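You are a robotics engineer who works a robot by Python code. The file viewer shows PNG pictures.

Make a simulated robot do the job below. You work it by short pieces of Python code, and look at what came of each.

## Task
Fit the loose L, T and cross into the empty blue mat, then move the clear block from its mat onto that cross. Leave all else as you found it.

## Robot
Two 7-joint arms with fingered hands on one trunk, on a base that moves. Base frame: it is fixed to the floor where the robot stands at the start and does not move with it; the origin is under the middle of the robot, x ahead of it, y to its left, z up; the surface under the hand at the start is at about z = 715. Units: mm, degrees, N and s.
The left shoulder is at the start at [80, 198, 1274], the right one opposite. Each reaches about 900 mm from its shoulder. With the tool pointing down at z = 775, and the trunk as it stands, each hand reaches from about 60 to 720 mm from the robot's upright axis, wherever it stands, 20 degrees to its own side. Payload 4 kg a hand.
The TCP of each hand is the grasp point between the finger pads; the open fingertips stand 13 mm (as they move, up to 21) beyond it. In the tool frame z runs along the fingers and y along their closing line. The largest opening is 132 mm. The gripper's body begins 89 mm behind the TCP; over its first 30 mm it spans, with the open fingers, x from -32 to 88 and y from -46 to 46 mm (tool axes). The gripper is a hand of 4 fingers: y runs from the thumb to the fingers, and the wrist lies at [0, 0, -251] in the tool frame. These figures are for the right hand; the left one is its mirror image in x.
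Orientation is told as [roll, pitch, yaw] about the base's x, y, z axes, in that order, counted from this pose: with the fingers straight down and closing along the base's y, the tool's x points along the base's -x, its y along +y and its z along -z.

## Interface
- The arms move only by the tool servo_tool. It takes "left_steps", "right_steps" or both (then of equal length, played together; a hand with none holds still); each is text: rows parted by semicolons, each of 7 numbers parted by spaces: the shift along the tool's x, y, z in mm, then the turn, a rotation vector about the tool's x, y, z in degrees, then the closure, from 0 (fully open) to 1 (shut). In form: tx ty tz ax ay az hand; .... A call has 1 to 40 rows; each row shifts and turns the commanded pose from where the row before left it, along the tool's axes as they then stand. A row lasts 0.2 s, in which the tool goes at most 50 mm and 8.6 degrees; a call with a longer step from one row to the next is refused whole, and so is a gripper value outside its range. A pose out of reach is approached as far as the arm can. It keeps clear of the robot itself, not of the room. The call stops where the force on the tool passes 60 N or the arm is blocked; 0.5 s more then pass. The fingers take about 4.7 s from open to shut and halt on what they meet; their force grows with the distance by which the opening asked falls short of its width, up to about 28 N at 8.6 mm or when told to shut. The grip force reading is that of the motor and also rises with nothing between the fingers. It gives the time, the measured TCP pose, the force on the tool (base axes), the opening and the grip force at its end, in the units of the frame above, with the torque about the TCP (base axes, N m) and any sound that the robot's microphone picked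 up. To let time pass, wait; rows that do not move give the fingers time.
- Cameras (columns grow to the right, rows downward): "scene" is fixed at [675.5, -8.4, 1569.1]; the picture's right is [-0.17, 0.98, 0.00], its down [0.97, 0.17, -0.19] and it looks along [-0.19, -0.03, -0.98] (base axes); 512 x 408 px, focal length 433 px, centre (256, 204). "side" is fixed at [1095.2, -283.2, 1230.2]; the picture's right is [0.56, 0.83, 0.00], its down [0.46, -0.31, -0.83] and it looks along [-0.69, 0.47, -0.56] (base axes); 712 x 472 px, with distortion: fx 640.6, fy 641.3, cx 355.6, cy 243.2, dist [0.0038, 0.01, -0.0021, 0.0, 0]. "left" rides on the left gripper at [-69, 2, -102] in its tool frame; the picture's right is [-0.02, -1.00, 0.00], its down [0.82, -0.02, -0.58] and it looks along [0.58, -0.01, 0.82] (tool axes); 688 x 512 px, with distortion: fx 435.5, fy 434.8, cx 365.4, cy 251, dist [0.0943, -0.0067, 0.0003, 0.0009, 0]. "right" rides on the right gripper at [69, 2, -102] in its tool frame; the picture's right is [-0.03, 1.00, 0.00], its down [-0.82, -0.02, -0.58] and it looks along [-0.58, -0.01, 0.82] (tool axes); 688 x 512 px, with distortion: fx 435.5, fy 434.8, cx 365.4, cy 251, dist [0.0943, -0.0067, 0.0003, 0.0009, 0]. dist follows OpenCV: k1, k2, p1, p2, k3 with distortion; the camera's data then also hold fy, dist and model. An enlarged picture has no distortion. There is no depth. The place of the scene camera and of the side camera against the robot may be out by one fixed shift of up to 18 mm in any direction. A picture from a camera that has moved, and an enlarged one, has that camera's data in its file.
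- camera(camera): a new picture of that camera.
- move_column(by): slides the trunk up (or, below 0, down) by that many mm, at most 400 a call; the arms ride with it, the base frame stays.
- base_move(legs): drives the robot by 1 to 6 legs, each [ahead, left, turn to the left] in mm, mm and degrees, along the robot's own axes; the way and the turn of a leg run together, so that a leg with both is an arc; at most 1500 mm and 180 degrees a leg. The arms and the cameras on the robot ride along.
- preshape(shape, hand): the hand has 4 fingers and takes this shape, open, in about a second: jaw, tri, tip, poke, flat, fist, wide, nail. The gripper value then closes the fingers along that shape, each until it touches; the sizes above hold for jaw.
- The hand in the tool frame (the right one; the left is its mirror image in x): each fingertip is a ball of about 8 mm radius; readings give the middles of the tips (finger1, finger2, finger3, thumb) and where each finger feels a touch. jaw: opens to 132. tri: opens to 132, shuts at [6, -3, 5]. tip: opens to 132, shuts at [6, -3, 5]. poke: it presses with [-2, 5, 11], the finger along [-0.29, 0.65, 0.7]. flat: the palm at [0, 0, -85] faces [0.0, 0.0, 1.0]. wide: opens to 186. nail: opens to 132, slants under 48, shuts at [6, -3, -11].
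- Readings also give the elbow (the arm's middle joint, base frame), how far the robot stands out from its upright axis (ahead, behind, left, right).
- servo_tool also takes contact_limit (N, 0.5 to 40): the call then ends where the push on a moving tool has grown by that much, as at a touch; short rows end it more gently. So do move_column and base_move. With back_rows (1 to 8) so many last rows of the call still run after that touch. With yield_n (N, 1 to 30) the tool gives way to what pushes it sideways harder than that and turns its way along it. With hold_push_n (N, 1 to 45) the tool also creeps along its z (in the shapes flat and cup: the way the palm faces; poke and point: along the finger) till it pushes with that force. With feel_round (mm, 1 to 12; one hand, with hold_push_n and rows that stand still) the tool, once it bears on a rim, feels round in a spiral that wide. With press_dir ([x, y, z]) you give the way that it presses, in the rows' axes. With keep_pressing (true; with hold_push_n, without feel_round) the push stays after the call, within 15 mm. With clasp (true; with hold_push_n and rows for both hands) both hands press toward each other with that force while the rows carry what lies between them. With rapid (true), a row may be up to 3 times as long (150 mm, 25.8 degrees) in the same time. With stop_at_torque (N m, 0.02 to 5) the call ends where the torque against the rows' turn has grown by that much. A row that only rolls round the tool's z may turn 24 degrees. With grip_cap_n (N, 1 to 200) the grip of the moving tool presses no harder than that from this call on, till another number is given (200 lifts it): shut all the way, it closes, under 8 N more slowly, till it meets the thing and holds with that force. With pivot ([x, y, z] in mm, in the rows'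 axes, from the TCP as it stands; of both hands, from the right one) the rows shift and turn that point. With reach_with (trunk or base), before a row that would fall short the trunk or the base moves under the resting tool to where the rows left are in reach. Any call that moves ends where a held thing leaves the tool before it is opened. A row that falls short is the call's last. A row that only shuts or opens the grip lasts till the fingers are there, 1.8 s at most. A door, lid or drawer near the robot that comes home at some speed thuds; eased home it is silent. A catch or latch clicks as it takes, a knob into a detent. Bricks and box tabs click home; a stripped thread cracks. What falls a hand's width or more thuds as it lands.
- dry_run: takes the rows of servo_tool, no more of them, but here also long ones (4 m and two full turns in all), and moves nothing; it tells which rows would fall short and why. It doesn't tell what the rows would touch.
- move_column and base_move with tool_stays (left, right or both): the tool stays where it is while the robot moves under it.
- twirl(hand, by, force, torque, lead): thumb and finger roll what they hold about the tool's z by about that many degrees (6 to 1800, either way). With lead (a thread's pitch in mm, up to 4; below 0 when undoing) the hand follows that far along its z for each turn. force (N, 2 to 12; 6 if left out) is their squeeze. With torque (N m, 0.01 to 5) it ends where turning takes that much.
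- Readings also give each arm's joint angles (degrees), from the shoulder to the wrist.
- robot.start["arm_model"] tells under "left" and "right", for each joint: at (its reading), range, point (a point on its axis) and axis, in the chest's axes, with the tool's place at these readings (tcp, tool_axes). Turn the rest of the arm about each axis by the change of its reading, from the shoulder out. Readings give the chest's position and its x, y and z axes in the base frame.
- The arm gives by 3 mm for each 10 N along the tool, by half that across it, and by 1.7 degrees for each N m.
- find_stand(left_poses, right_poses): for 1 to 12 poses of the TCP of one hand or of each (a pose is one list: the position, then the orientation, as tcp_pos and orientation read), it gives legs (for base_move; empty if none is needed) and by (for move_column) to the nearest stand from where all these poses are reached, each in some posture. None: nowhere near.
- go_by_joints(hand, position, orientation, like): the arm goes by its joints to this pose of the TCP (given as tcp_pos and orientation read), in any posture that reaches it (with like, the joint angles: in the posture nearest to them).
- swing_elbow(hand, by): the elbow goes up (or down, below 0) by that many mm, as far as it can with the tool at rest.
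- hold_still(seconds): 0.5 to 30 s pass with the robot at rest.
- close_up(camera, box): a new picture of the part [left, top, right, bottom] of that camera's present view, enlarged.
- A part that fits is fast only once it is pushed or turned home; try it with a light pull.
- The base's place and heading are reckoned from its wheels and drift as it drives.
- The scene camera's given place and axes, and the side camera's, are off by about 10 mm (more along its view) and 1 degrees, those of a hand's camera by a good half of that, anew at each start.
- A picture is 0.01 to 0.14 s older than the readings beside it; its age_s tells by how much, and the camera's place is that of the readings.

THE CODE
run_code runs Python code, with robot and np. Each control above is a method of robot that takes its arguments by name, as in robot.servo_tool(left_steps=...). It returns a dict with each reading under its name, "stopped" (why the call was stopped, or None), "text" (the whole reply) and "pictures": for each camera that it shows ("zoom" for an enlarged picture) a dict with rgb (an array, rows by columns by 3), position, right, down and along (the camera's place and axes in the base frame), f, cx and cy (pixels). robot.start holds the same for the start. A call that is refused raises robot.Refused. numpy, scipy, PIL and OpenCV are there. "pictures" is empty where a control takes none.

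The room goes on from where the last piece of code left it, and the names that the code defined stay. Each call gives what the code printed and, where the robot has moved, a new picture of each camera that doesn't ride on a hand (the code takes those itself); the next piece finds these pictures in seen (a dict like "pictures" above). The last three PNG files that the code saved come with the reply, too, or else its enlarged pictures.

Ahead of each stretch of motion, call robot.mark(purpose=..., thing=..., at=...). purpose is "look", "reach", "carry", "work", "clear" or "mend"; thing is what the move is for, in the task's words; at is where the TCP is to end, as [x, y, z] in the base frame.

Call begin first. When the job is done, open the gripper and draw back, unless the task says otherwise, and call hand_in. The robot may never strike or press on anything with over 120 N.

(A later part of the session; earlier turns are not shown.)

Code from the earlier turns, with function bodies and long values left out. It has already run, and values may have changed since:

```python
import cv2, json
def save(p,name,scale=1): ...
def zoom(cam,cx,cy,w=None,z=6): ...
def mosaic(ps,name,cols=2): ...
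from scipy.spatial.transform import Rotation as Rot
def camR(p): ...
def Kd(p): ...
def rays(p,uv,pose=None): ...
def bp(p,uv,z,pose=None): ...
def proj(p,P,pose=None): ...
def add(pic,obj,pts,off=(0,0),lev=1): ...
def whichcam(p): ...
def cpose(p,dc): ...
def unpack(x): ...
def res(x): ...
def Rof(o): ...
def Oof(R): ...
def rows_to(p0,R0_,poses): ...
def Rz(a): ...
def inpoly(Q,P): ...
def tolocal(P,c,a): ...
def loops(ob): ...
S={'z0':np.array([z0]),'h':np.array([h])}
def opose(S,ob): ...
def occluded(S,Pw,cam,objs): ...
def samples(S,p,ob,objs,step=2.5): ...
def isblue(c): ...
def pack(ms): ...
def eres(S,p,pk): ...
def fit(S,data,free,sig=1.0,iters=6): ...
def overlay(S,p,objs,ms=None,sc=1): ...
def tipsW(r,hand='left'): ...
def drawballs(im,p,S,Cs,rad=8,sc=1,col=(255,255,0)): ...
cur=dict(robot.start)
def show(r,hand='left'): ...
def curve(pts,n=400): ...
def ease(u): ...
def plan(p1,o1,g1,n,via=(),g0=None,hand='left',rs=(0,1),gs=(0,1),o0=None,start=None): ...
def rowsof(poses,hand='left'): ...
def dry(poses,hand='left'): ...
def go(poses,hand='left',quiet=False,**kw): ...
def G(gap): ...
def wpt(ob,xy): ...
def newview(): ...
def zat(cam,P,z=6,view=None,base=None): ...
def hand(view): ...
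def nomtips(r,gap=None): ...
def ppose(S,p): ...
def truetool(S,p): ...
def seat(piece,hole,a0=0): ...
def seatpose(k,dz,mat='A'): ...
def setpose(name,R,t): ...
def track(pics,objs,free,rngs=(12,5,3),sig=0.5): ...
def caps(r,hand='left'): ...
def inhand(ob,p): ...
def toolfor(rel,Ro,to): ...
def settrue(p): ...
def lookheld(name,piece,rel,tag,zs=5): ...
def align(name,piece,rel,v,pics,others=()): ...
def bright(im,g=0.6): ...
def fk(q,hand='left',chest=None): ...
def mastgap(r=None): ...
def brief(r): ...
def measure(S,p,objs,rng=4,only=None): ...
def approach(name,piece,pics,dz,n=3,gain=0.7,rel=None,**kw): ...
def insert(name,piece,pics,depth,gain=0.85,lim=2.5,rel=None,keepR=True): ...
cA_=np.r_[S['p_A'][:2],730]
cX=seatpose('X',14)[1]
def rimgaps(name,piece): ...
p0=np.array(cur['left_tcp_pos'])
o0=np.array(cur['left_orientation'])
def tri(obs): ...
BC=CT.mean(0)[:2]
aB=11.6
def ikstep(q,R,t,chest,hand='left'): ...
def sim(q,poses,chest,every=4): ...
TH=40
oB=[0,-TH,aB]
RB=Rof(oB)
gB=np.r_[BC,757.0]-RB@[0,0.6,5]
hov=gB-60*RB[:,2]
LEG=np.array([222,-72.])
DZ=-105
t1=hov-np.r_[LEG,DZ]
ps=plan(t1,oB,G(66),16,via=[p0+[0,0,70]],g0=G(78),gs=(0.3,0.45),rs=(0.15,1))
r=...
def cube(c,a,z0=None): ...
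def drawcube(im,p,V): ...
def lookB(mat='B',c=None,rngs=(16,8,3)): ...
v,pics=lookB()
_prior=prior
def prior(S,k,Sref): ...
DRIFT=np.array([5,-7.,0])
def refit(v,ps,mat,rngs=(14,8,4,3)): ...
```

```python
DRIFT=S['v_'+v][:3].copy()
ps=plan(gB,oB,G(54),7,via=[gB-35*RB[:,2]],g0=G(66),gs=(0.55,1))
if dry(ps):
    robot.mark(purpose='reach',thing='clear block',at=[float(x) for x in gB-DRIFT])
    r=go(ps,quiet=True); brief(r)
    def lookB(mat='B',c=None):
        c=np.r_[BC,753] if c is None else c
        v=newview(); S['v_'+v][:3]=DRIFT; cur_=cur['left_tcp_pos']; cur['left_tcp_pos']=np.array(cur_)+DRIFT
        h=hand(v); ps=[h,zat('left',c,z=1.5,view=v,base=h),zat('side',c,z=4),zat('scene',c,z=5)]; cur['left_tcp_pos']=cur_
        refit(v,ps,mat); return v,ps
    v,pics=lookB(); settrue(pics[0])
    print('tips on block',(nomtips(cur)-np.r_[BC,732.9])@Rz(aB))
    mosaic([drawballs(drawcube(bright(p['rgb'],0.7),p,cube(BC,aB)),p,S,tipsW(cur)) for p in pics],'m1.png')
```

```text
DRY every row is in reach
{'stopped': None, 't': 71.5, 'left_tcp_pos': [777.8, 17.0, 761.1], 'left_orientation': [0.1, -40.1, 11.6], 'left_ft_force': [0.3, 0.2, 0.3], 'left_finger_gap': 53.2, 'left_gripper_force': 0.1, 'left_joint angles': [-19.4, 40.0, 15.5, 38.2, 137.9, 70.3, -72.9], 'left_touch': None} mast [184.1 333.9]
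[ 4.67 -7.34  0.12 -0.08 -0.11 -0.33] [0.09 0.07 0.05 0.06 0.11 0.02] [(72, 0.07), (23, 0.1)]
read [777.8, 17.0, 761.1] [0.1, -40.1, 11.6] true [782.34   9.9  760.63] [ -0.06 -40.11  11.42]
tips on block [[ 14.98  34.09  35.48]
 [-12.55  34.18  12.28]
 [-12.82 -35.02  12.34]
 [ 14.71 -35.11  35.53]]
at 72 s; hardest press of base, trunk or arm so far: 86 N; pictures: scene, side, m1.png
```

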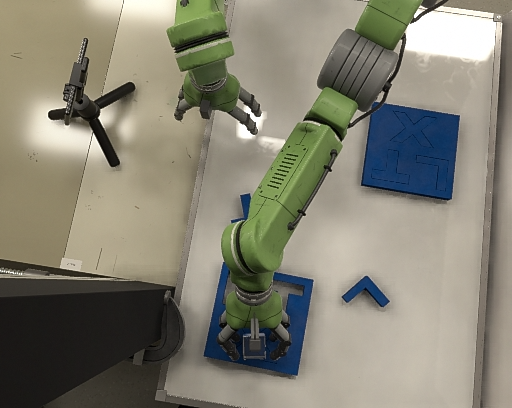

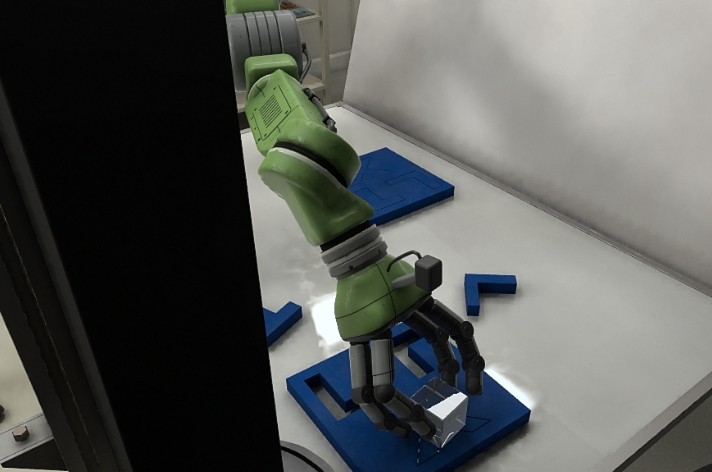

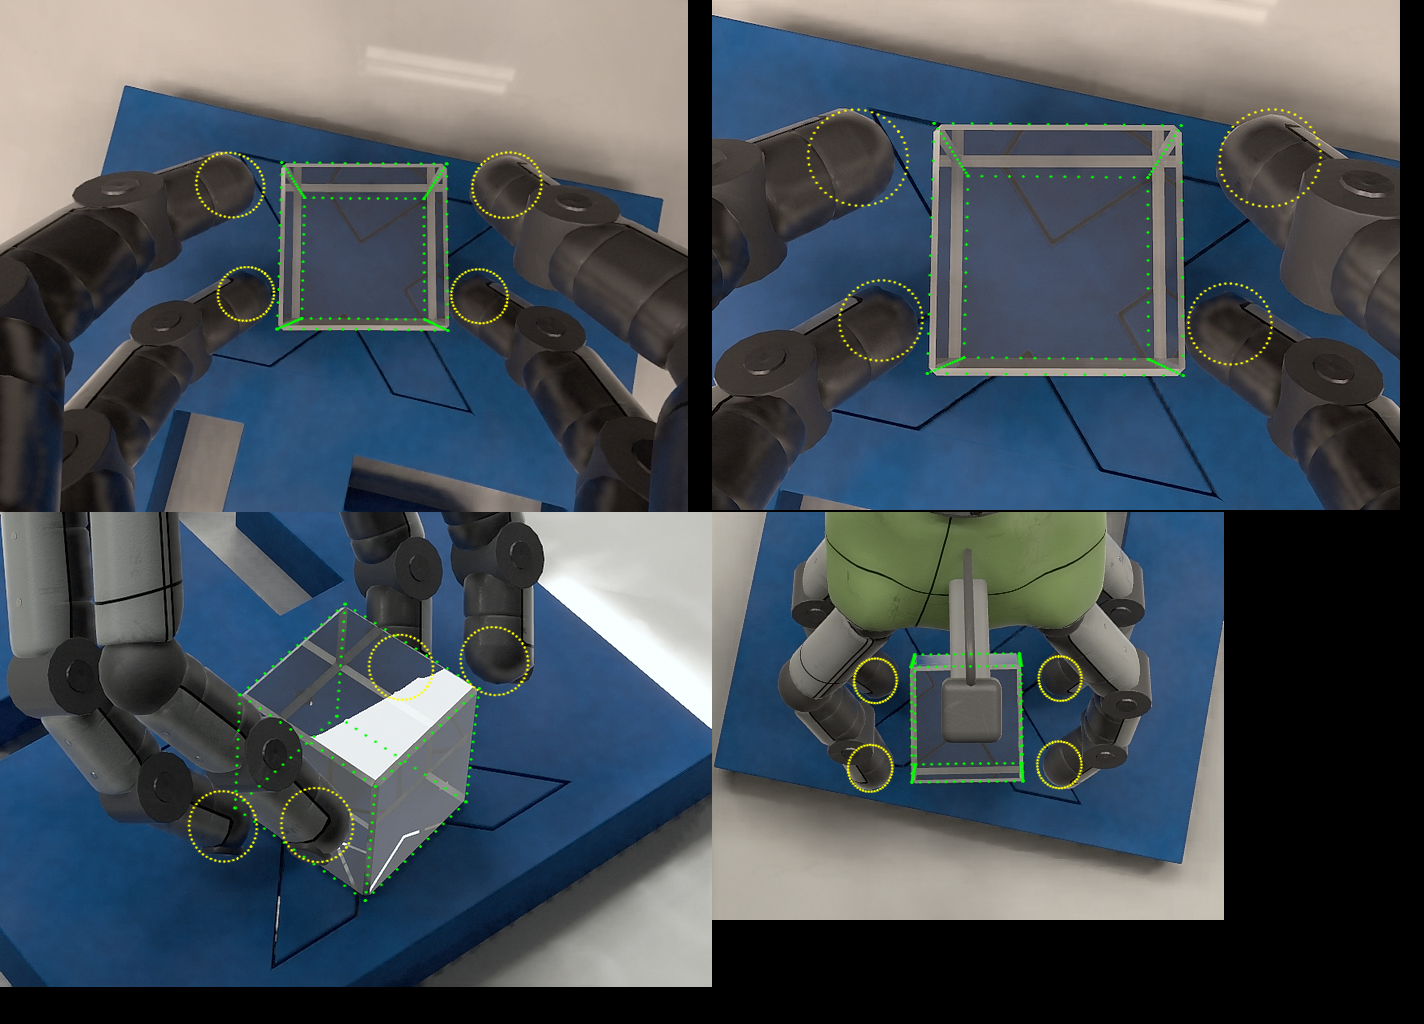

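```python
DRIFT=S['v_'+v][:3].copy(); pG=np.array(cur['left_tcp_pos']); oG=np.array(cur['left_orientation'])
r=robot.servo_tool(left_steps='0 0 0 0 0 0 1',grip_cap_n=13); cur.update(r); brief(r); print(r['left_fingertips'])
v,pics=lookB(); settrue(pics[0])
mosaic([drawcube(bright(p['rgb'],0.7),p,cube(BC,aB)) for p in pics[1:]],'m1.png')
pa=[zat('scene',cA_,z=3.7),zat('scene',cX,z=6)]; track(pa,['A'],['p_A'],rngs=(5,3))
XC=seatpose('X',S['h'][0])[1]; print('cross centre',XC)
RG=Rof(cur['left_orientation']); p0=np.array(cur['left_tcp_pos'])
relB=(RG.T@Rz(aB),RG.T@(np.r_[BC,XC[2]]-p0))
ch=np.array(cur['chest position'])+DRIFT
for a in (91,):
    R,t=toolfor(relB,Rz(a),XC+[0,0,12]); print(t,Oof(R))
    for rs in ((0.1,0.9),(0.12,0.8)):
        ps=plan(t,Oof(R),1,32,via=[p0+[0,0,60],t+[0,0,35]],rs=rs); sim(np.array(cur['left_joint angles']),ps,ch,3)
```

```text
{'stopped': None, 't': 73.2, 'left_tcp_pos': [777.8, 17.0, 760.8], 'left_orientation': [0.1, -40.1, 11.6], 'left_ft_force': [-0.3, 1.0, 1.0], 'left_finger_gap': 35.0, 'left_gripper_force': 12.9, 'left_joint angles': [-19.4, 39.9, 15.4, 38.3, 137.9, 70.3, -72.9], 'left_touch': [[-19.2, 21.3, 5.6], [17.6, 20.1, 5.1], [18.4, -19.6, 5.1], [-18.6, -19.6, 4.9]]} mast [183.9 333.5]
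[[-18.6, 27.2, 4.6], [18.4, 25.7, 4.6], [17.2, -25.6, 5.1], [-18.5, -24.2, 4.6]]
[ 4.64 -7.33  0.13 -0.1  -0.13 -0.35] [0.08 0.11 0.05 0.07 0.1  0.03] [(68, 0.07), (25, 0.07)]
read [777.8, 17.0, 760.8] [0.1, -40.1, 11.6] true [782.2    9.91 760.34] [ -0.09 -40.12  11.41]
res [(136, 0.05), (37, 0.08)]
p_A [346.06 254.74   0.88] sd [0.03 0.03 0.02]
cross centre [302.87 252.09 732.87]
[303.32 249.82 772.34] [ -0.09 -40.12  90.81]
2 [779.  12. 774.] [-19.  37.  18.  41. 138.  73. -76.] err 0.0 mast [178.9 329.2] wrist [620. -20. 966.] elbow z 968
5 [751.  25. 795.] [-19.  28.  26.  49. 134.  83. -79.] err 0.0 mast [157.  305.6] wrist [594. -13. 987.] elbow z 949
8 [702.  50. 808.] [-21.  17.  34.  59. 125.  95. -79.] err 0.0 mast [126.5 270.1] wrist [ 551.  -10. 1000.] elbow z 928
11 [640.  81. 813.] [-22.   5.  42.  68. 113. 108. -76.] err 0.0 mast [ 95.7 230.8] wrist [ 504.   -7. 1005.] elbow z 910
14 [571. 116. 814.] [-24.  -6.  48.  74. 100. 123. -74.] err 0.0 mast [ 70.1 191.8] wrist [ 459.   -1. 1007.] elbow z 900
17 [500. 151. 812.] [-25. -17.  56.  79.  86. 137. -74.] err 0.0 mast [ 55.6 153.9] wrist [ 420.   11. 1005.] elbow z 897
20 [433. 185. 808.] [-24. -30.  64.  81.  74. 150. -74.] err 0.0 mast [ 53.3 116.2] wrist [ 386.   30. 1001.] elbow z 902
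23 [374. 214. 802.] [-22. -43.  71.  84.  66. 159. -73.] err 0.0 mast [50.2 81.6] wrist [355.  54. 994.] elbow z 912
26 [329. 237. 792.] [-20. -51.  72.  89.  64. 162. -71.] err 0.0 mast [46.3 56. ] wrist [328.  75. 984.] elbow z 916
29 [305. 249. 778.] [-19. -53.  65.  96.  67. 160. -67.] err 0.0 mast [44.5 45.3] wrist [307.  87. 970.] elbow z 908
31 [303. 250. 772.] [-19. -52.  63.  97.  68. 158. -66.] err 0.0 mast [44.3 44.8] wrist [305.  88. 965.] elbow z 904
2 [779.  12. 774.] [-19.  37.  18.  41. 138.  73. -76.] err 0.0 mast [178.9 329.2] wrist [620. -20. 966.] elbow z 968
5 [751.  25. 795.] [-19.  28.  26.  50. 134.  83. -80.] err 0.0 mast [156.6 305.3] wrist [594. -12. 987.] elbow z 949
8 [702.  50. 808.] [-21.  17.  34.  59. 124.  96. -78.] err 0.0 mast [127.4 271.1] wrist [ 552.  -12. 1000.] elbow z 929
11 [640.  81. 813.] [-23.   7.  41.  66. 111. 110. -74.] err 0.0 mast [ 99.6 236.1] wrist [ 509.  -15. 1006.] elbow z 914
14 [571. 116. 814.] [-25.  -3.  48.  70.  95. 127. -71.] err 0.0 mast [ 76.4 203.7] wrist [ 472.  -13. 1007.] elbow z 907
17 [500. 151. 812.] [-25. -14.  58.  71.  79. 144. -72.] err 0.0 mast [ 58.4 171.5] wrist [ 440.    1. 1005.] elbow z 907
20 [433. 185. 808.] [-23. -28.  70.  71.  67. 158. -73.] err 0.0 mast [ 52.  134.1] wrist [ 409.   25. 1001.] elbow z 917
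23 [374. 214. 802.] [-21. -43.  78.  74.  63. 164. -71.] err 0.0 mast [48.2 92.5] wrist [372.  52. 994.] elbow z 927
26 [329. 237. 792.] [-20. -52.  74.  87.  65. 162. -69.] err 0.0 mast [45.9 57. ] wrist [331.  75. 984.] elbow z 921
29 [305. 249. 778.] [-19. -54.  67.  95.  69. 158. -65.] err 0.0 mast [44.4 45.2] wrist [307.  87. 970.] elbow z 911
31 [303. 250. 772.] [-19. -53.  64.  96.  70. 157. -64.] err 0.0 mast [44.3 44.7] wrist [305.  88. 965.] elbow z 908
at 73 s; hardest press of base, trunk or arm so far: 86 N; pictures: scene, side, m1.png
```

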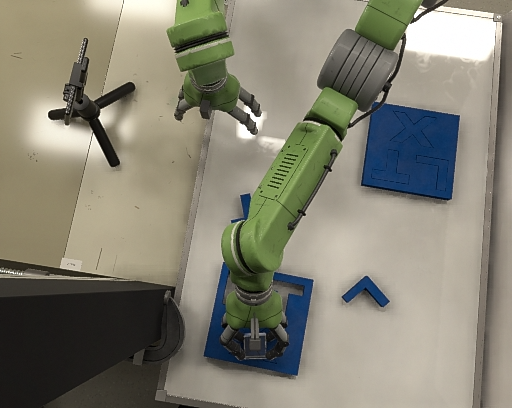

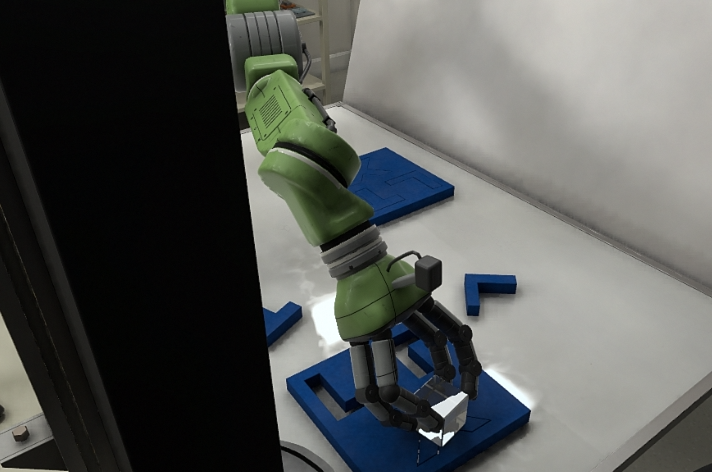

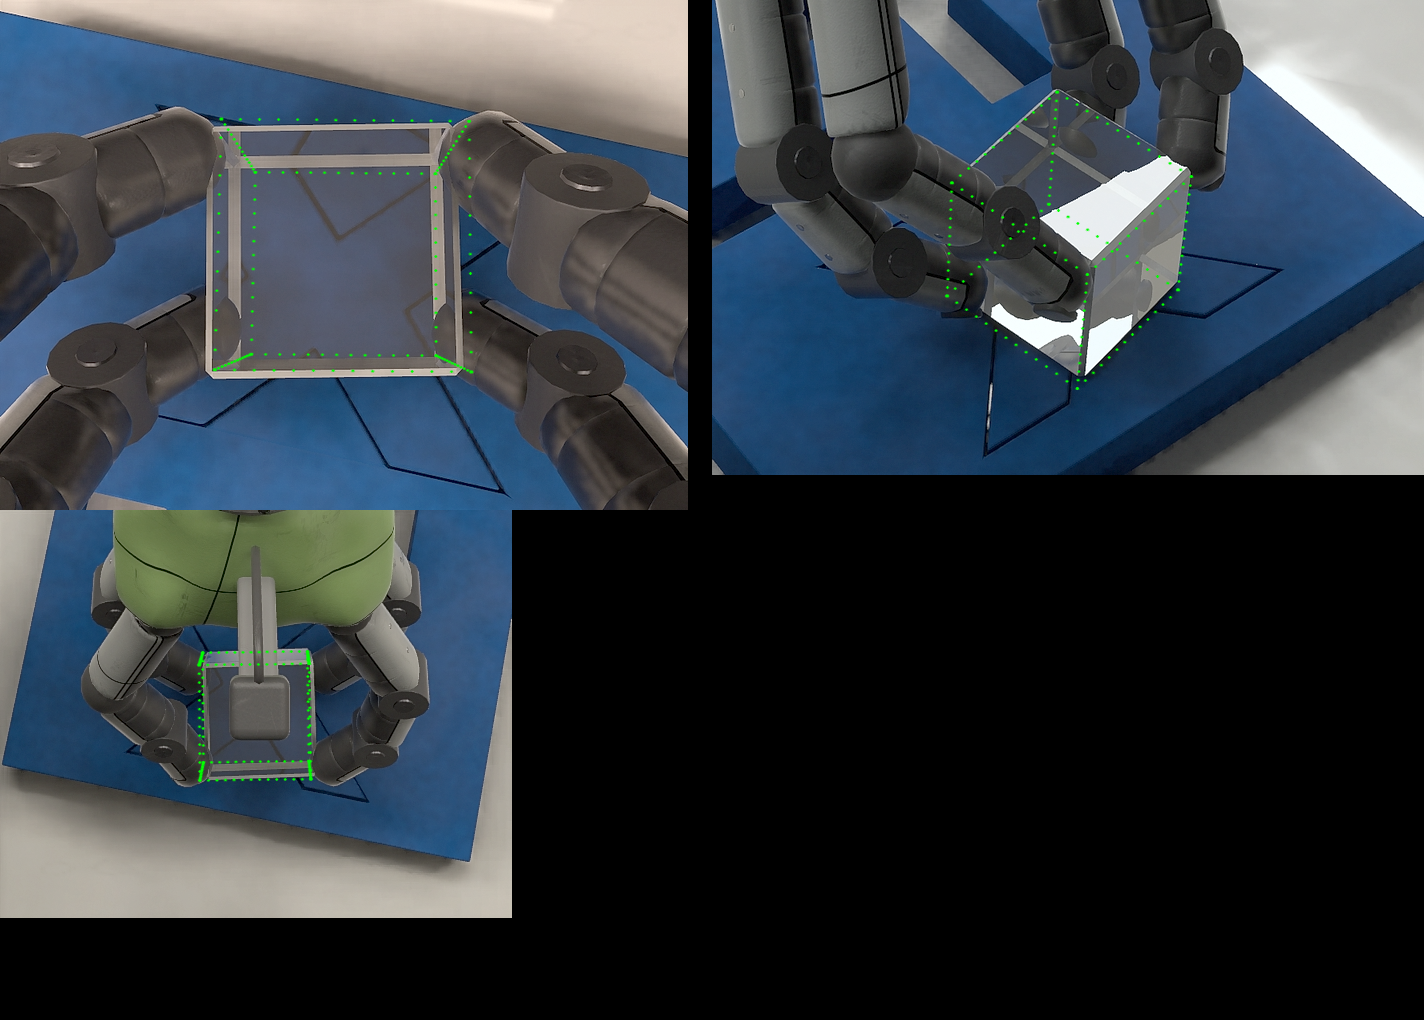

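```python
BCg=BC+Rz(aB)[:2,:2]@[-0.6,1.2]; relB=(RG.T@Rz(aB+1.5),RG.T@(np.r_[BCg,XC[2]+0.5]-p0))
R,t=toolfor(relB,Rz(90.5),XC+[0,0,12]); print(t,Oof(R))
ps=plan(t,Oof(R),1,32,via=[p0+[0,0,58],[540,185,815],t+[0,0,32]],rs=(0.15,0.97))
q=np.array(cur['left_joint angles']); RP=fk(cur['right_joint angles'],'right',ch)[2]; print(RP[3:])
for i,(tt,RR,g) in enumerate(ps):
    q,e=ikstep(q,RR,tt,ch); P=fk(q,chest=ch)[2]
    if i%2: print(i,np.round(tt),np.round(q),round(e,1),mastgap({'left_joint angles':q}),'wrist gap',round(np.linalg.norm((P[5]-RP[5])[:2])))
ok=dry(ps+[(t-[0,0,13],R,1)])
```

```text
[304.45 250.39 771.84] [ -0.09 -40.12  88.81]
[[  97.96 -224.72  927.74]
 [ 197.03 -196.51  942.56]
 [ 372.42 -146.57 1041.38]
 [ 372.68 -146.55  971.38]]
1 [782.  10. 767.] [-19.  39.  16.  39. 138.  71. -74.] 0.0 [182.3 332.3] wrist gap 280
3 [776.  14. 784.] [-19.  36.  20.  43. 138.  76. -78.] 0.0 [175.4 326.3] wrist gap 277
5 [758.  28. 800.] [-18.  29.  26.  49. 136.  82. -82.] 0.0 [159.6 310. ] wrist gap 267
7 [729.  48. 811.] [-18.  20.  33.  56. 133.  89. -85.] 0.0 [139.  287.2] wrist gap 253
9 [694.  74. 816.] [-18.  12.  38.  64. 128.  96. -85.] 0.0 [116.6 260.7] wrist gap 237
11 [654. 102. 817.] [-17.   4.  42.  70. 122. 103. -84.] 0.0 [ 94.5 232.2] wrist gap 225
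13 [611. 132. 816.] [-17.  -5.  46.  77. 115. 109. -82.] 0.0 [ 73.8 202.8] wrist gap 216
15 [564. 159. 815.] [-18. -12.  49.  82. 107. 117. -80.] 0.0 [ 56.3 173. ] wrist gap 210
17 [516. 183. 813.] [-18. -20.  53.  87.  99. 124. -78.] 0.0 [ 44.9 143.7] wrist gap 209
19 [468. 203. 811.] [-19. -27.  56.  91.  91. 132. -76.] 0.0 [ 42.9 115.5] wrist gap 211
21 [421. 218. 809.] [-19. -35.  60.  93.  83. 140. -75.] 0.0 [44.5 89.7] wrist gap 215
23 [379. 230. 806.] [-20. -42.  63.  95.  76. 148. -74.] 0.0 [45.6 68.2] wrist gap 223
25 [344. 239. 800.] [-20. -49.  65.  96.  71. 153. -72.] 0.0 [45.8 53.5] wrist gap 232
27 [318. 247. 791.] [-20. -52.  65.  98.  69. 156. -69.] 0.0 [45.4 46.6] wrist gap 241
29 [306. 250. 778.] [-20. -53.  63.  99.  70. 157. -66.] 0.0 [44.9 45. ] wrist gap 245
31 [304. 250. 772.] [-20. -52.  61.  99.  70. 156. -65.] 0.0 [44.8 44.9] wrist gap 246
DRY every row is in reach
at 73 s; hardest press of base, trunk or arm so far: 86 N; pictures: scene, side
```

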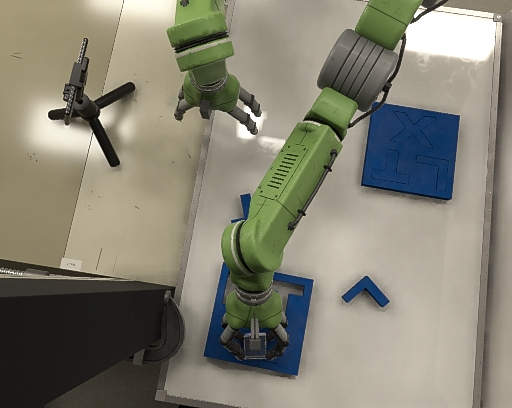

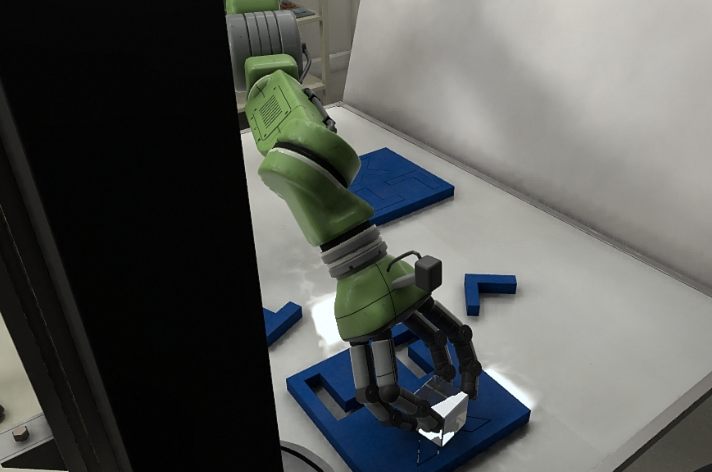

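```python
robot.mark(purpose='carry',thing='clear block',at=[float(x) for x in t-DRIFT-[0,0,12]])
r=go(ps,quiet=True); brief(r)
v,pics=lookB('A',XC+[0,0,28]); settrue(pics[0])
Rn=Rof(cur['left_orientation']); cb=np.array(cur['left_tcp_pos'])+Rn@relB[1]; print('block bottom',cb,'off',cb-XC,Rot.from_matrix(Rn@relB[0]).as_euler('xyz',degrees=True))
mosaic([drawcube(bright(overlay(S,p,['A']),0.7),p,cube(cb,90.5,cb[2])) for p in pics],'m1.png')
```

```text
{'stopped': None, 't': 80.8, 'left_tcp_pos': [296.1, 252.4, 772.5], 'left_orientation': [0.5, -40.4, 89.2], 'left_ft_force': [0.2, -0.5, -1.4], 'left_finger_gap': 35.0, 'left_gripper_force': 12.6, 'left_joint angles': [-21.2, -53.3, 64.6, 96.3, 67.4, 159.3, -66.3], 'left_touch': [[-19.1, 21.3, 4.8], [17.7, 19.7, 5.2], [19.0, -20.2, 5.1], [-18.2, -18.8, 5.2]]} mast [47.8 47.9]
[ 3.3   1.86  0.01 -0.07 -0.06 -0.18] [0.57 1.13 1.49 0.37 0.25 0.16] [(39, 0.07), (6, 0.19)]
read [296.1, 252.4, 772.5] [0.5, -40.4, 89.2] true [299.54 253.79 774.08] [  0.35 -40.23  88.95]
block bottom [297.79 255.53 747.12] off [-5.08  3.44 14.25] [ 0.33 -0.11 90.93]
at 81 s; hardest press of base, trunk or arm so far: 86 N; pictures: scene, side, m1.png
```

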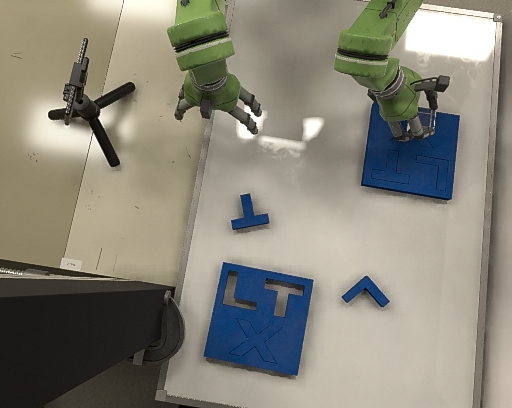

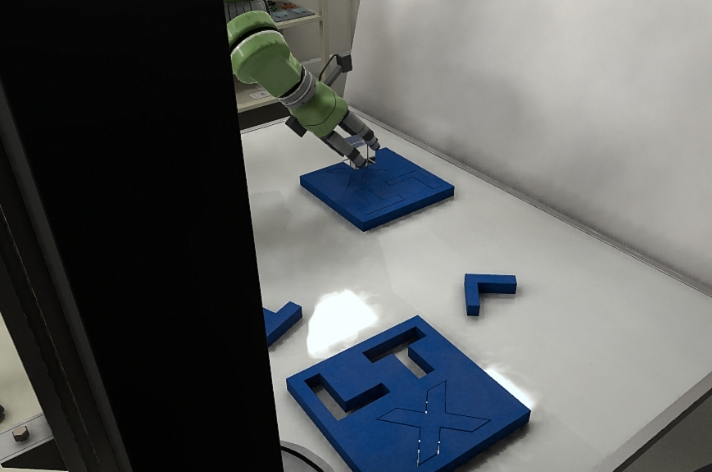

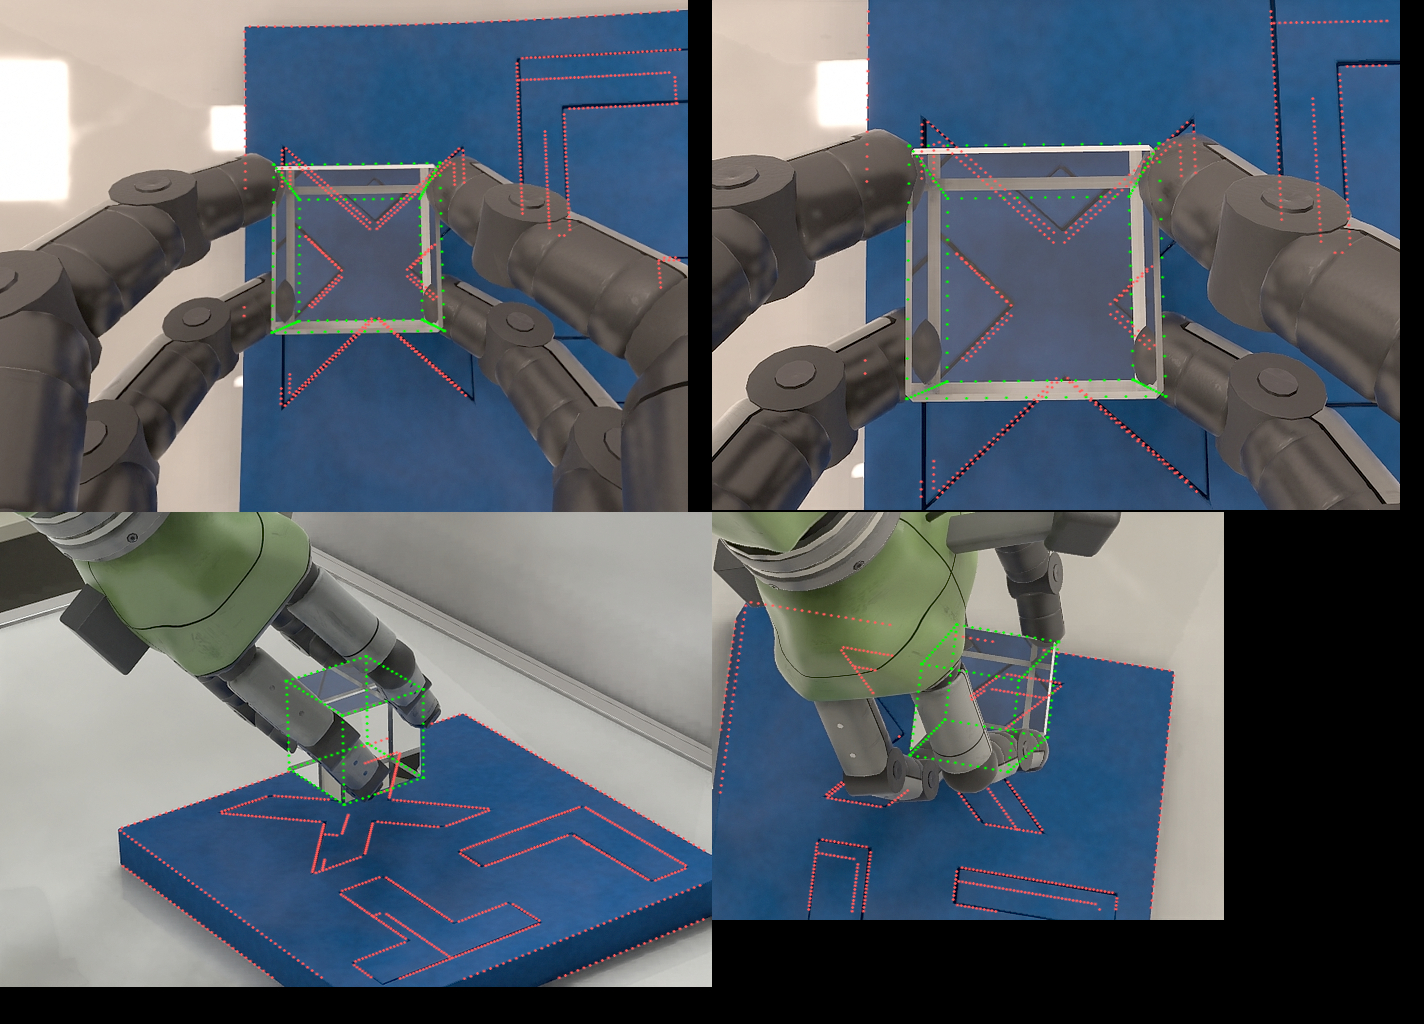

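```python
DRIFT=S['v_'+v][:3].copy(); p0=np.array(cur['left_tcp_pos']); d=(XC-cb)*[1,1,0]; R=Rof(cur['left_orientation'])
ps=[(p0+d*a-[0,0,z],R,1) for a,z in ((0.3,1.5),(0.7,4.5),(1,8),(1,11),(1,12.8),(1,14),(1,15),(1,16),(1,17))]
robot.mark(purpose='carry',thing='clear block',at=[float(x) for x in p0+d-DRIFT-[0,0,14]])
r=go(ps,quiet=True,contact_limit=2.5); brief(r)
v,pics=lookB('A',XC+[0,0,20]); settrue(pics[0])
Rn=Rof(cur['left_orientation']); cb=np.array(cur['left_tcp_pos'])+Rn@relB[1]; print('block bottom',cb,'off',cb-XC)
pics[2]=zat('side',XC+[0,0,20],z=6)
mosaic([drawcube(bright(p['rgb'],0.7),p,cube(XC,90.5)) for p in pics],'m1.png')
```

```text
{'stopped': "stopped in row 8 (left hand): the force on the tool changed by as much as was asked; the commanded pose now lies on the row's line, as far along as the tool got", 't': 82.9, 'left_tcp_pos': [301.9, 249.3, 759.5], 'left_orientation': [0.5, -40.4, 89.2], 'left_ft_force': [-0.4, 0.1, 0.4], 'left_finger_gap': 35.0, 'left_gripper_force': 13.2, 'left_joint angles': [-21.4, -49.8, 60.6, 95.9, 69.5, 157.4, -63.7], 'left_touch': [[-19.0, 20.6, 5.1], [17.8, 19.3, 5.2], [19.3, -19.6, 4.0], [-18.4, -19.4, 4.6]]} mast [48.2 48.7]
[ 3.33  0.05 -0.04 -0.08 -0.01 -0.23] [0.62 8.   1.5  0.38 0.4  0.18] [(10, 0.07), (5, 0.08)]
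read [301.9, 249.3, 759.5] [0.5, -40.4, 89.2] true [304.83 249.63 759.04] [  0.32 -40.25  88.98]
block bottom [303.09 251.39 732.08] off [ 0.23 -0.71 -0.79]
at 83 s; hardest press of base, trunk or arm so far: 86 N; pictures: scene, side, m1.png
```

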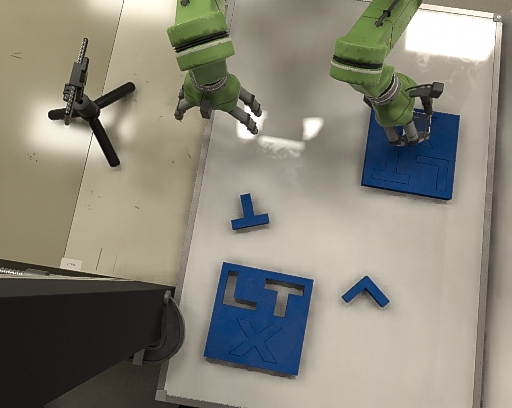

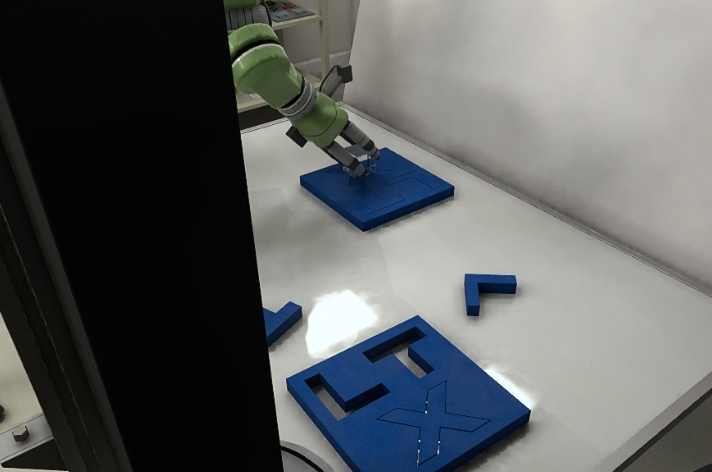

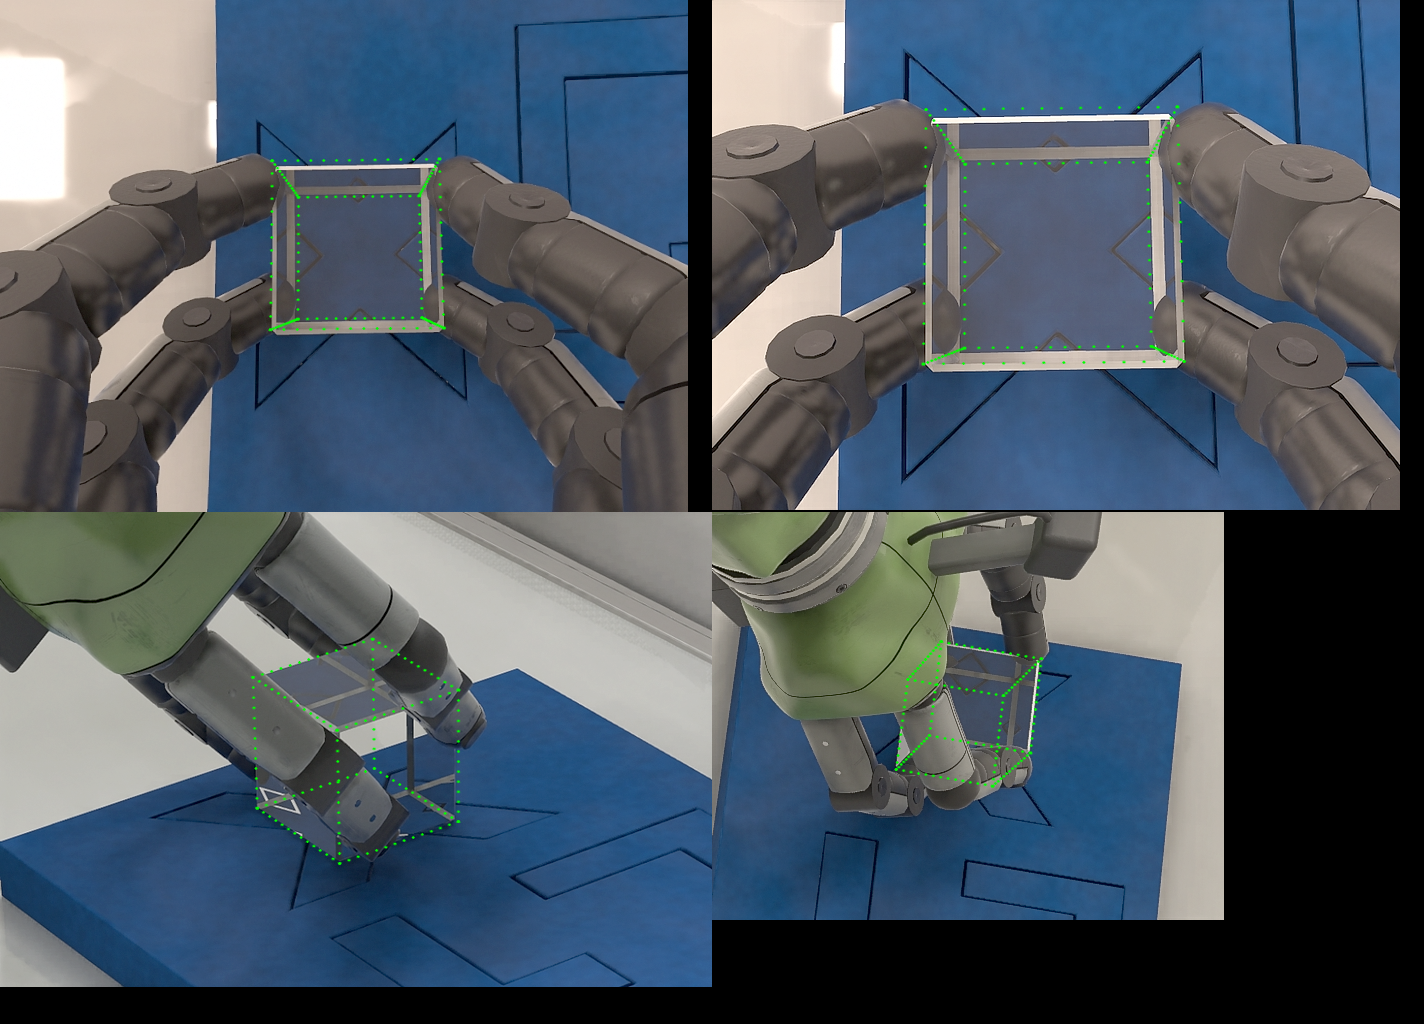

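```python
p0=np.array(cur['left_tcp_pos']); R=Rof(cur['left_orientation']); ch=np.array(cur['chest position'])+[3,0,0]
end=np.array([410,140,835.]); oe=[0,-22,60]
ps=[(p0,R,G(56))]+plan(end,oe,0,14,via=[p0-62*R[:,2]],g0=G(56),rs=(0.25,1))
q=sim(np.array(cur['left_joint angles']),ps,ch,1)
ok=dry(ps)
```

```text
0 [305. 250. 759.] [-22. -50.  60.  96.  70. 157. -63.] err 0.0 mast [48.5 48.8] wrist [303.  87. 951.] elbow z 898
1 [305. 248. 761.] [-22. -50.  61.  96.  69. 158. -64.] err 0.0 mast [49.2 49.5] wrist [303.  86. 953.] elbow z 900
2 [305. 243. 766.] [-23. -51.  64.  94.  67. 160. -65.] err 0.0 mast [51.  51.4] wrist [304.  81. 958.] elbow z 905
3 [308. 236. 774.] [-24. -53.  69.  91.  65. 163. -66.] err 0.0 mast [53.6 54.2] wrist [306.  73. 966.] elbow z 914
4 [312. 226. 783.] [-26. -56.  76.  85.  64. 164. -66.] err 0.0 mast [56.2 57.5] wrist [310.  64. 975.] elbow z 927
5 [320. 215. 793.] [-27. -58.  82.  82.  65. 164. -66.] err 0.0 mast [58.5 60.7] wrist [314.  56. 987.] elbow z 937
6 [330. 203. 801.] [-28. -57.  84.  81.  66. 164. -68.] err 0.0 mast [59.9 63.9] wrist [ 318.   50. 1000.] elbow z 941
7 [343. 191. 809.] [-28. -55.  85.  81.  68. 163. -70.] err 0.0 mast [60.1 67.4] wrist [ 322.   46. 1014.] elbow z 942
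8 [356. 179. 816.] [-28. -53.  85.  81.  72. 162. -73.] err 0.0 mast [59.5 71.6] wrist [ 327.   45. 1027.] elbow z 941
9 [369. 169. 822.] [-27. -51.  84.  82.  75. 160. -76.] err 0.0 mast [58.2 77.2] wrist [ 334.   46. 1038.] elbow z 940
10 [382. 159. 826.] [-26. -48.  84.  82.  79. 159. -79.] err 0.0 mast [56.3 84. ] wrist [ 341.   49. 1048.] elbow z 939
11 [393. 151. 830.] [-25. -46.  84.  81.  83. 158. -82.] err 0.0 mast [54.1 91.4] wrist [ 349.   52. 1057.] elbow z 939
12 [402. 145. 833.] [-24. -44.  84.  80.  85. 157. -84.] err 0.0 mast [52.1 98.3] wrist [ 356.   55. 1063.] elbow z 940
13 [408. 141. 834.] [-23. -43.  84.  79.  87. 157. -86.] err 0.0 mast [ 50.7 103.4] wrist [ 361.   58. 1067.] elbow z 940
14 [410. 140. 835.] [-22. -42.  84.  79.  88. 157. -87.] err 0.0 mast [ 50.2 105.3] wrist [ 363.   59. 1068.] elbow z 941
DRY every row is in reach
at 83 s; hardest press of base, trunk or arm so far: 86 N; pictures: scene, side
```

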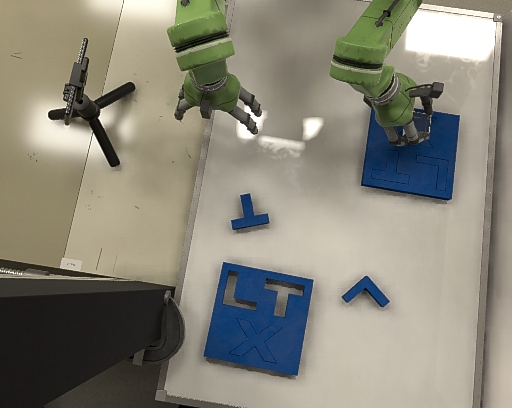

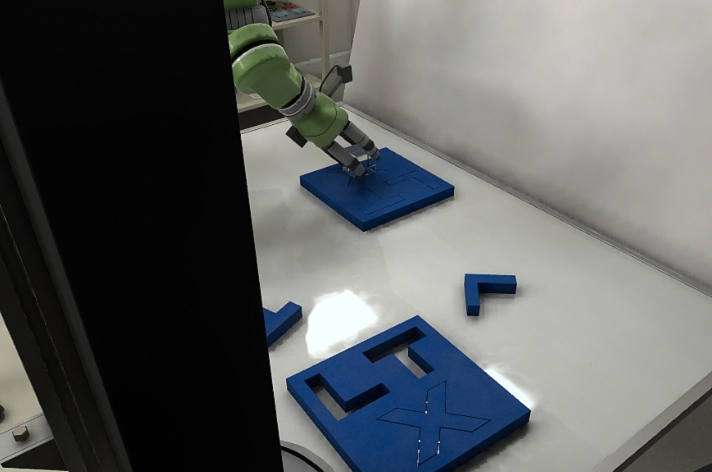

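```python
o0=np.array(cur['left_orientation']); end=np.array([385,150,835.]); f=curve([p0,p0+[0,-38,62],end]); n=15; ps=[(p0,R,G(58))]
for i in range(1,n+1):
    u=i/n; ps.append((f(ease(u)),Rof([o0[0],o0[1]+(-14-o0[1])*ease(u),o0[2]+(70-o0[2])*ease((u-0.2)/0.8)]),G(58)*(1-u)))
q=sim(np.array(cur['left_joint angles']),ps,ch,1)
cl=[]
for tt,RR,g in ps:
    y=132*(1-g)/2+8; T=np.array([[a,b,5] for a in(-18,18) for b in(-y,y)])@RR.T+tt
    cl.append(np.linalg.norm(np.maximum(np.abs(T-(XC+[0,0,20]))-20,0),axis=1).min()-8)
print(np.round(cl)); ok=dry(ps)
```

```text
0 [305. 250. 759.] [-22. -50.  60.  96.  70. 157. -63.] err 0.0 mast [48.5 48.8] wrist [303.  87. 951.] elbow z 898
1 [305. 249. 761.] [-22. -50.  61.  96.  70. 158. -64.] err 0.0 mast [48.4 48.8] wrist [303.  87. 954.] elbow z 900
2 [305. 246. 765.] [-21. -51.  63.  96.  69. 159. -65.] err 0.0 mast [48.3 48.8] wrist [304.  88. 961.] elbow z 903
3 [306. 241. 773.] [-21. -53.  66.  95.  69. 161. -67.] err 0.0 mast [48.2 49. ] wrist [305.  88. 972.] elbow z 909
4 [308. 234. 781.] [-21. -55.  70.  94.  69. 163. -69.] err 0.0 mast [48.  49.3] wrist [306.  87. 986.] elbow z 916
5 [312. 226. 791.] [-21. -57.  75.  93.  70. 164. -71.] err 0.0 mast [47.9 50. ] wrist [ 307.   87. 1001.] elbow z 925
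6 [317. 216. 800.] [-21. -58.  79.  92.  72. 164. -72.] err 0.0 mast [47.7 51.3] wrist [ 310.   87. 1016.] elbow z 933
7 [325. 206. 809.] [-21. -59.  83.  90.  74. 164. -73.] err 0.0 mast [47.1 53.6] wrist [ 314.   87. 1030.] elbow z 940
8 [334. 195. 816.] [-20. -59.  86.  88.  77. 164. -75.] err 0.0 mast [46.1 57.5] wrist [ 320.   87. 1043.] elbow z 946
9 [344. 185. 822.] [-20. -58.  88.  86.  80. 164. -77.] err 0.0 mast [44.8 63.2] wrist [ 327.   87. 1053.] elbow z 949
10 [354. 175. 827.] [-19. -56.  90.  84.  82. 164. -79.] err 0.0 mast [43.3 70.5] wrist [ 336.   88. 1062.] elbow z 952
11 [364. 167. 830.] [-18. -54.  91.  82.  85. 164. -81.] err 0.0 mast [41.7 78.5] wrist [ 344.   89. 1068.] elbow z 955
12 [372. 160. 832.] [-17. -52.  92.  80.  87. 164. -83.] err 0.0 mast [40.3 86.3] wrist [ 352.   90. 1073.] elbow z 957
13 [379. 155. 834.] [-17. -51.  92.  78.  88. 164. -85.] err 0.0 mast [39.1 92.9] wrist [ 359.   91. 1076.] elbow z 958
14 [383. 151. 835.] [-16. -50.  93.  77.  89. 164. -85.] err 0.0 mast [38.3 97.4] wrist [ 364.   92. 1078.] elbow z 959
15 [385. 150. 835.] [-16. -49.  93.  76.  90. 164. -86.] err 0.0 mast [38. 99.] wrist [ 365.   92. 1079.] elbow z 959
[ 7.  9. 11. 14. 16. 19. 26. 34. 40. 47. 53. 58. 62. 64. 65. 65.]
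DRY every row is in reach
at 83 s; hardest press of base, trunk or arm so far: 86 N; pictures: scene, side
```

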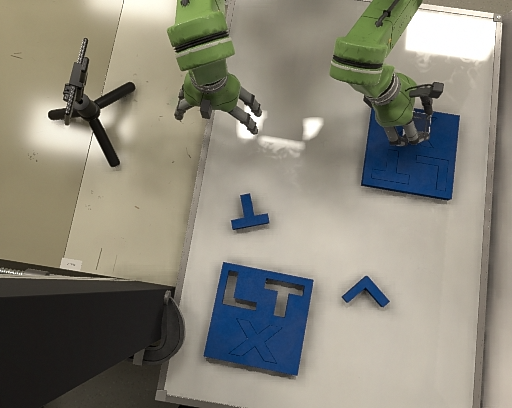

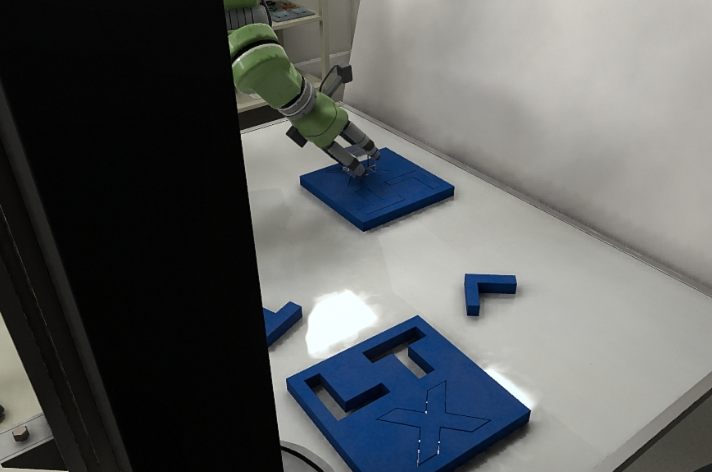

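```python
robot.mark(purpose='clear',thing='clear block',at=[302.,249.,890.])
r=robot.servo_tool(left_steps='0 0 0 0 0 0 %.3f'%G(80)); cur.update(r); brief(r)
if r['left_finger_gap']>55:
    r=robot.move_column(by=130); cur.update(r); brief(r)
F=[zat('scene',cA_,z=3.7),zat('side',cA_+[0,0,10],z=4.2),zat('scene',np.r_[S['p_B'][:2],730],z=3.3)]
v=newview(); S['v_'+v][:3]=DRIFT; F.append(hand(v))
mosaic([drawcube(bright(F[0]['rgb'],0.7),F[0],cube(XC,90.5)),drawcube(bright(F[1]['rgb'],0.7),F[1],cube(XC,90.5)),bright(F[2]['rgb'],0.7),bright(F[3]['rgb'],0.7)],'m1.png')
for ob in ('B','L2','T2'):
    b=S['p_'+ob].copy(); track([zat('scene',np.r_[b[:2],730],z=3.3)],[ob],['p_'+ob],rngs=(6,3)); print(ob,'moved',S['p_'+ob]-b)
```

```text
{'stopped': None, 't': 84.4, 'left_tcp_pos': [301.9, 249.3, 759.3], 'left_orientation': [0.5, -40.4, 89.2], 'left_ft_force': [0.3, 0.6, -0.1], 'left_finger_gap': 78.9, 'left_gripper_force': 0.0, 'left_joint angles': [-21.4, -49.8, 60.6, 95.8, 69.5, 157.4, -63.7], 'left_touch': None} mast [48.2 48.7]
{'stopped': None, 't': 86.5, 'left_tcp_pos': [302.2, 249.3, 888.8], 'left_orientation': [0.5, -40.3, 89.1], 'left_ft_force': [-0.1, 0.6, 0.6], 'left_finger_gap': 78.9, 'left_gripper_force': 0.0, 'left_joint angles': [-21.5, -51.2, 63.0, 94.7, 69.6, 157.3, -63.4], 'left_touch': None} mast [48.4 48.9]
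res [(330, 0.09)]
p_B [733.68  10.71 179.8 ] sd [0.03 0.03 0.02]
B moved [-0.07  0.09  0.01]
res [(87, 0.07)]
p_L2 [654.06 204.94  51.01] sd [0.05 0.05 0.1 ]
L2 moved [0.07 0.09 0.03]
res [(95, 0.08)]
p_T2 [539.64 -48.42  21.52] sd [0.04 0.05 0.09]
T2 moved [ 0.04  0.05 -0.  ]
at 87 s; hardest press of base, trunk or arm so far: 86 N; pictures: scene, side, m1.png
```

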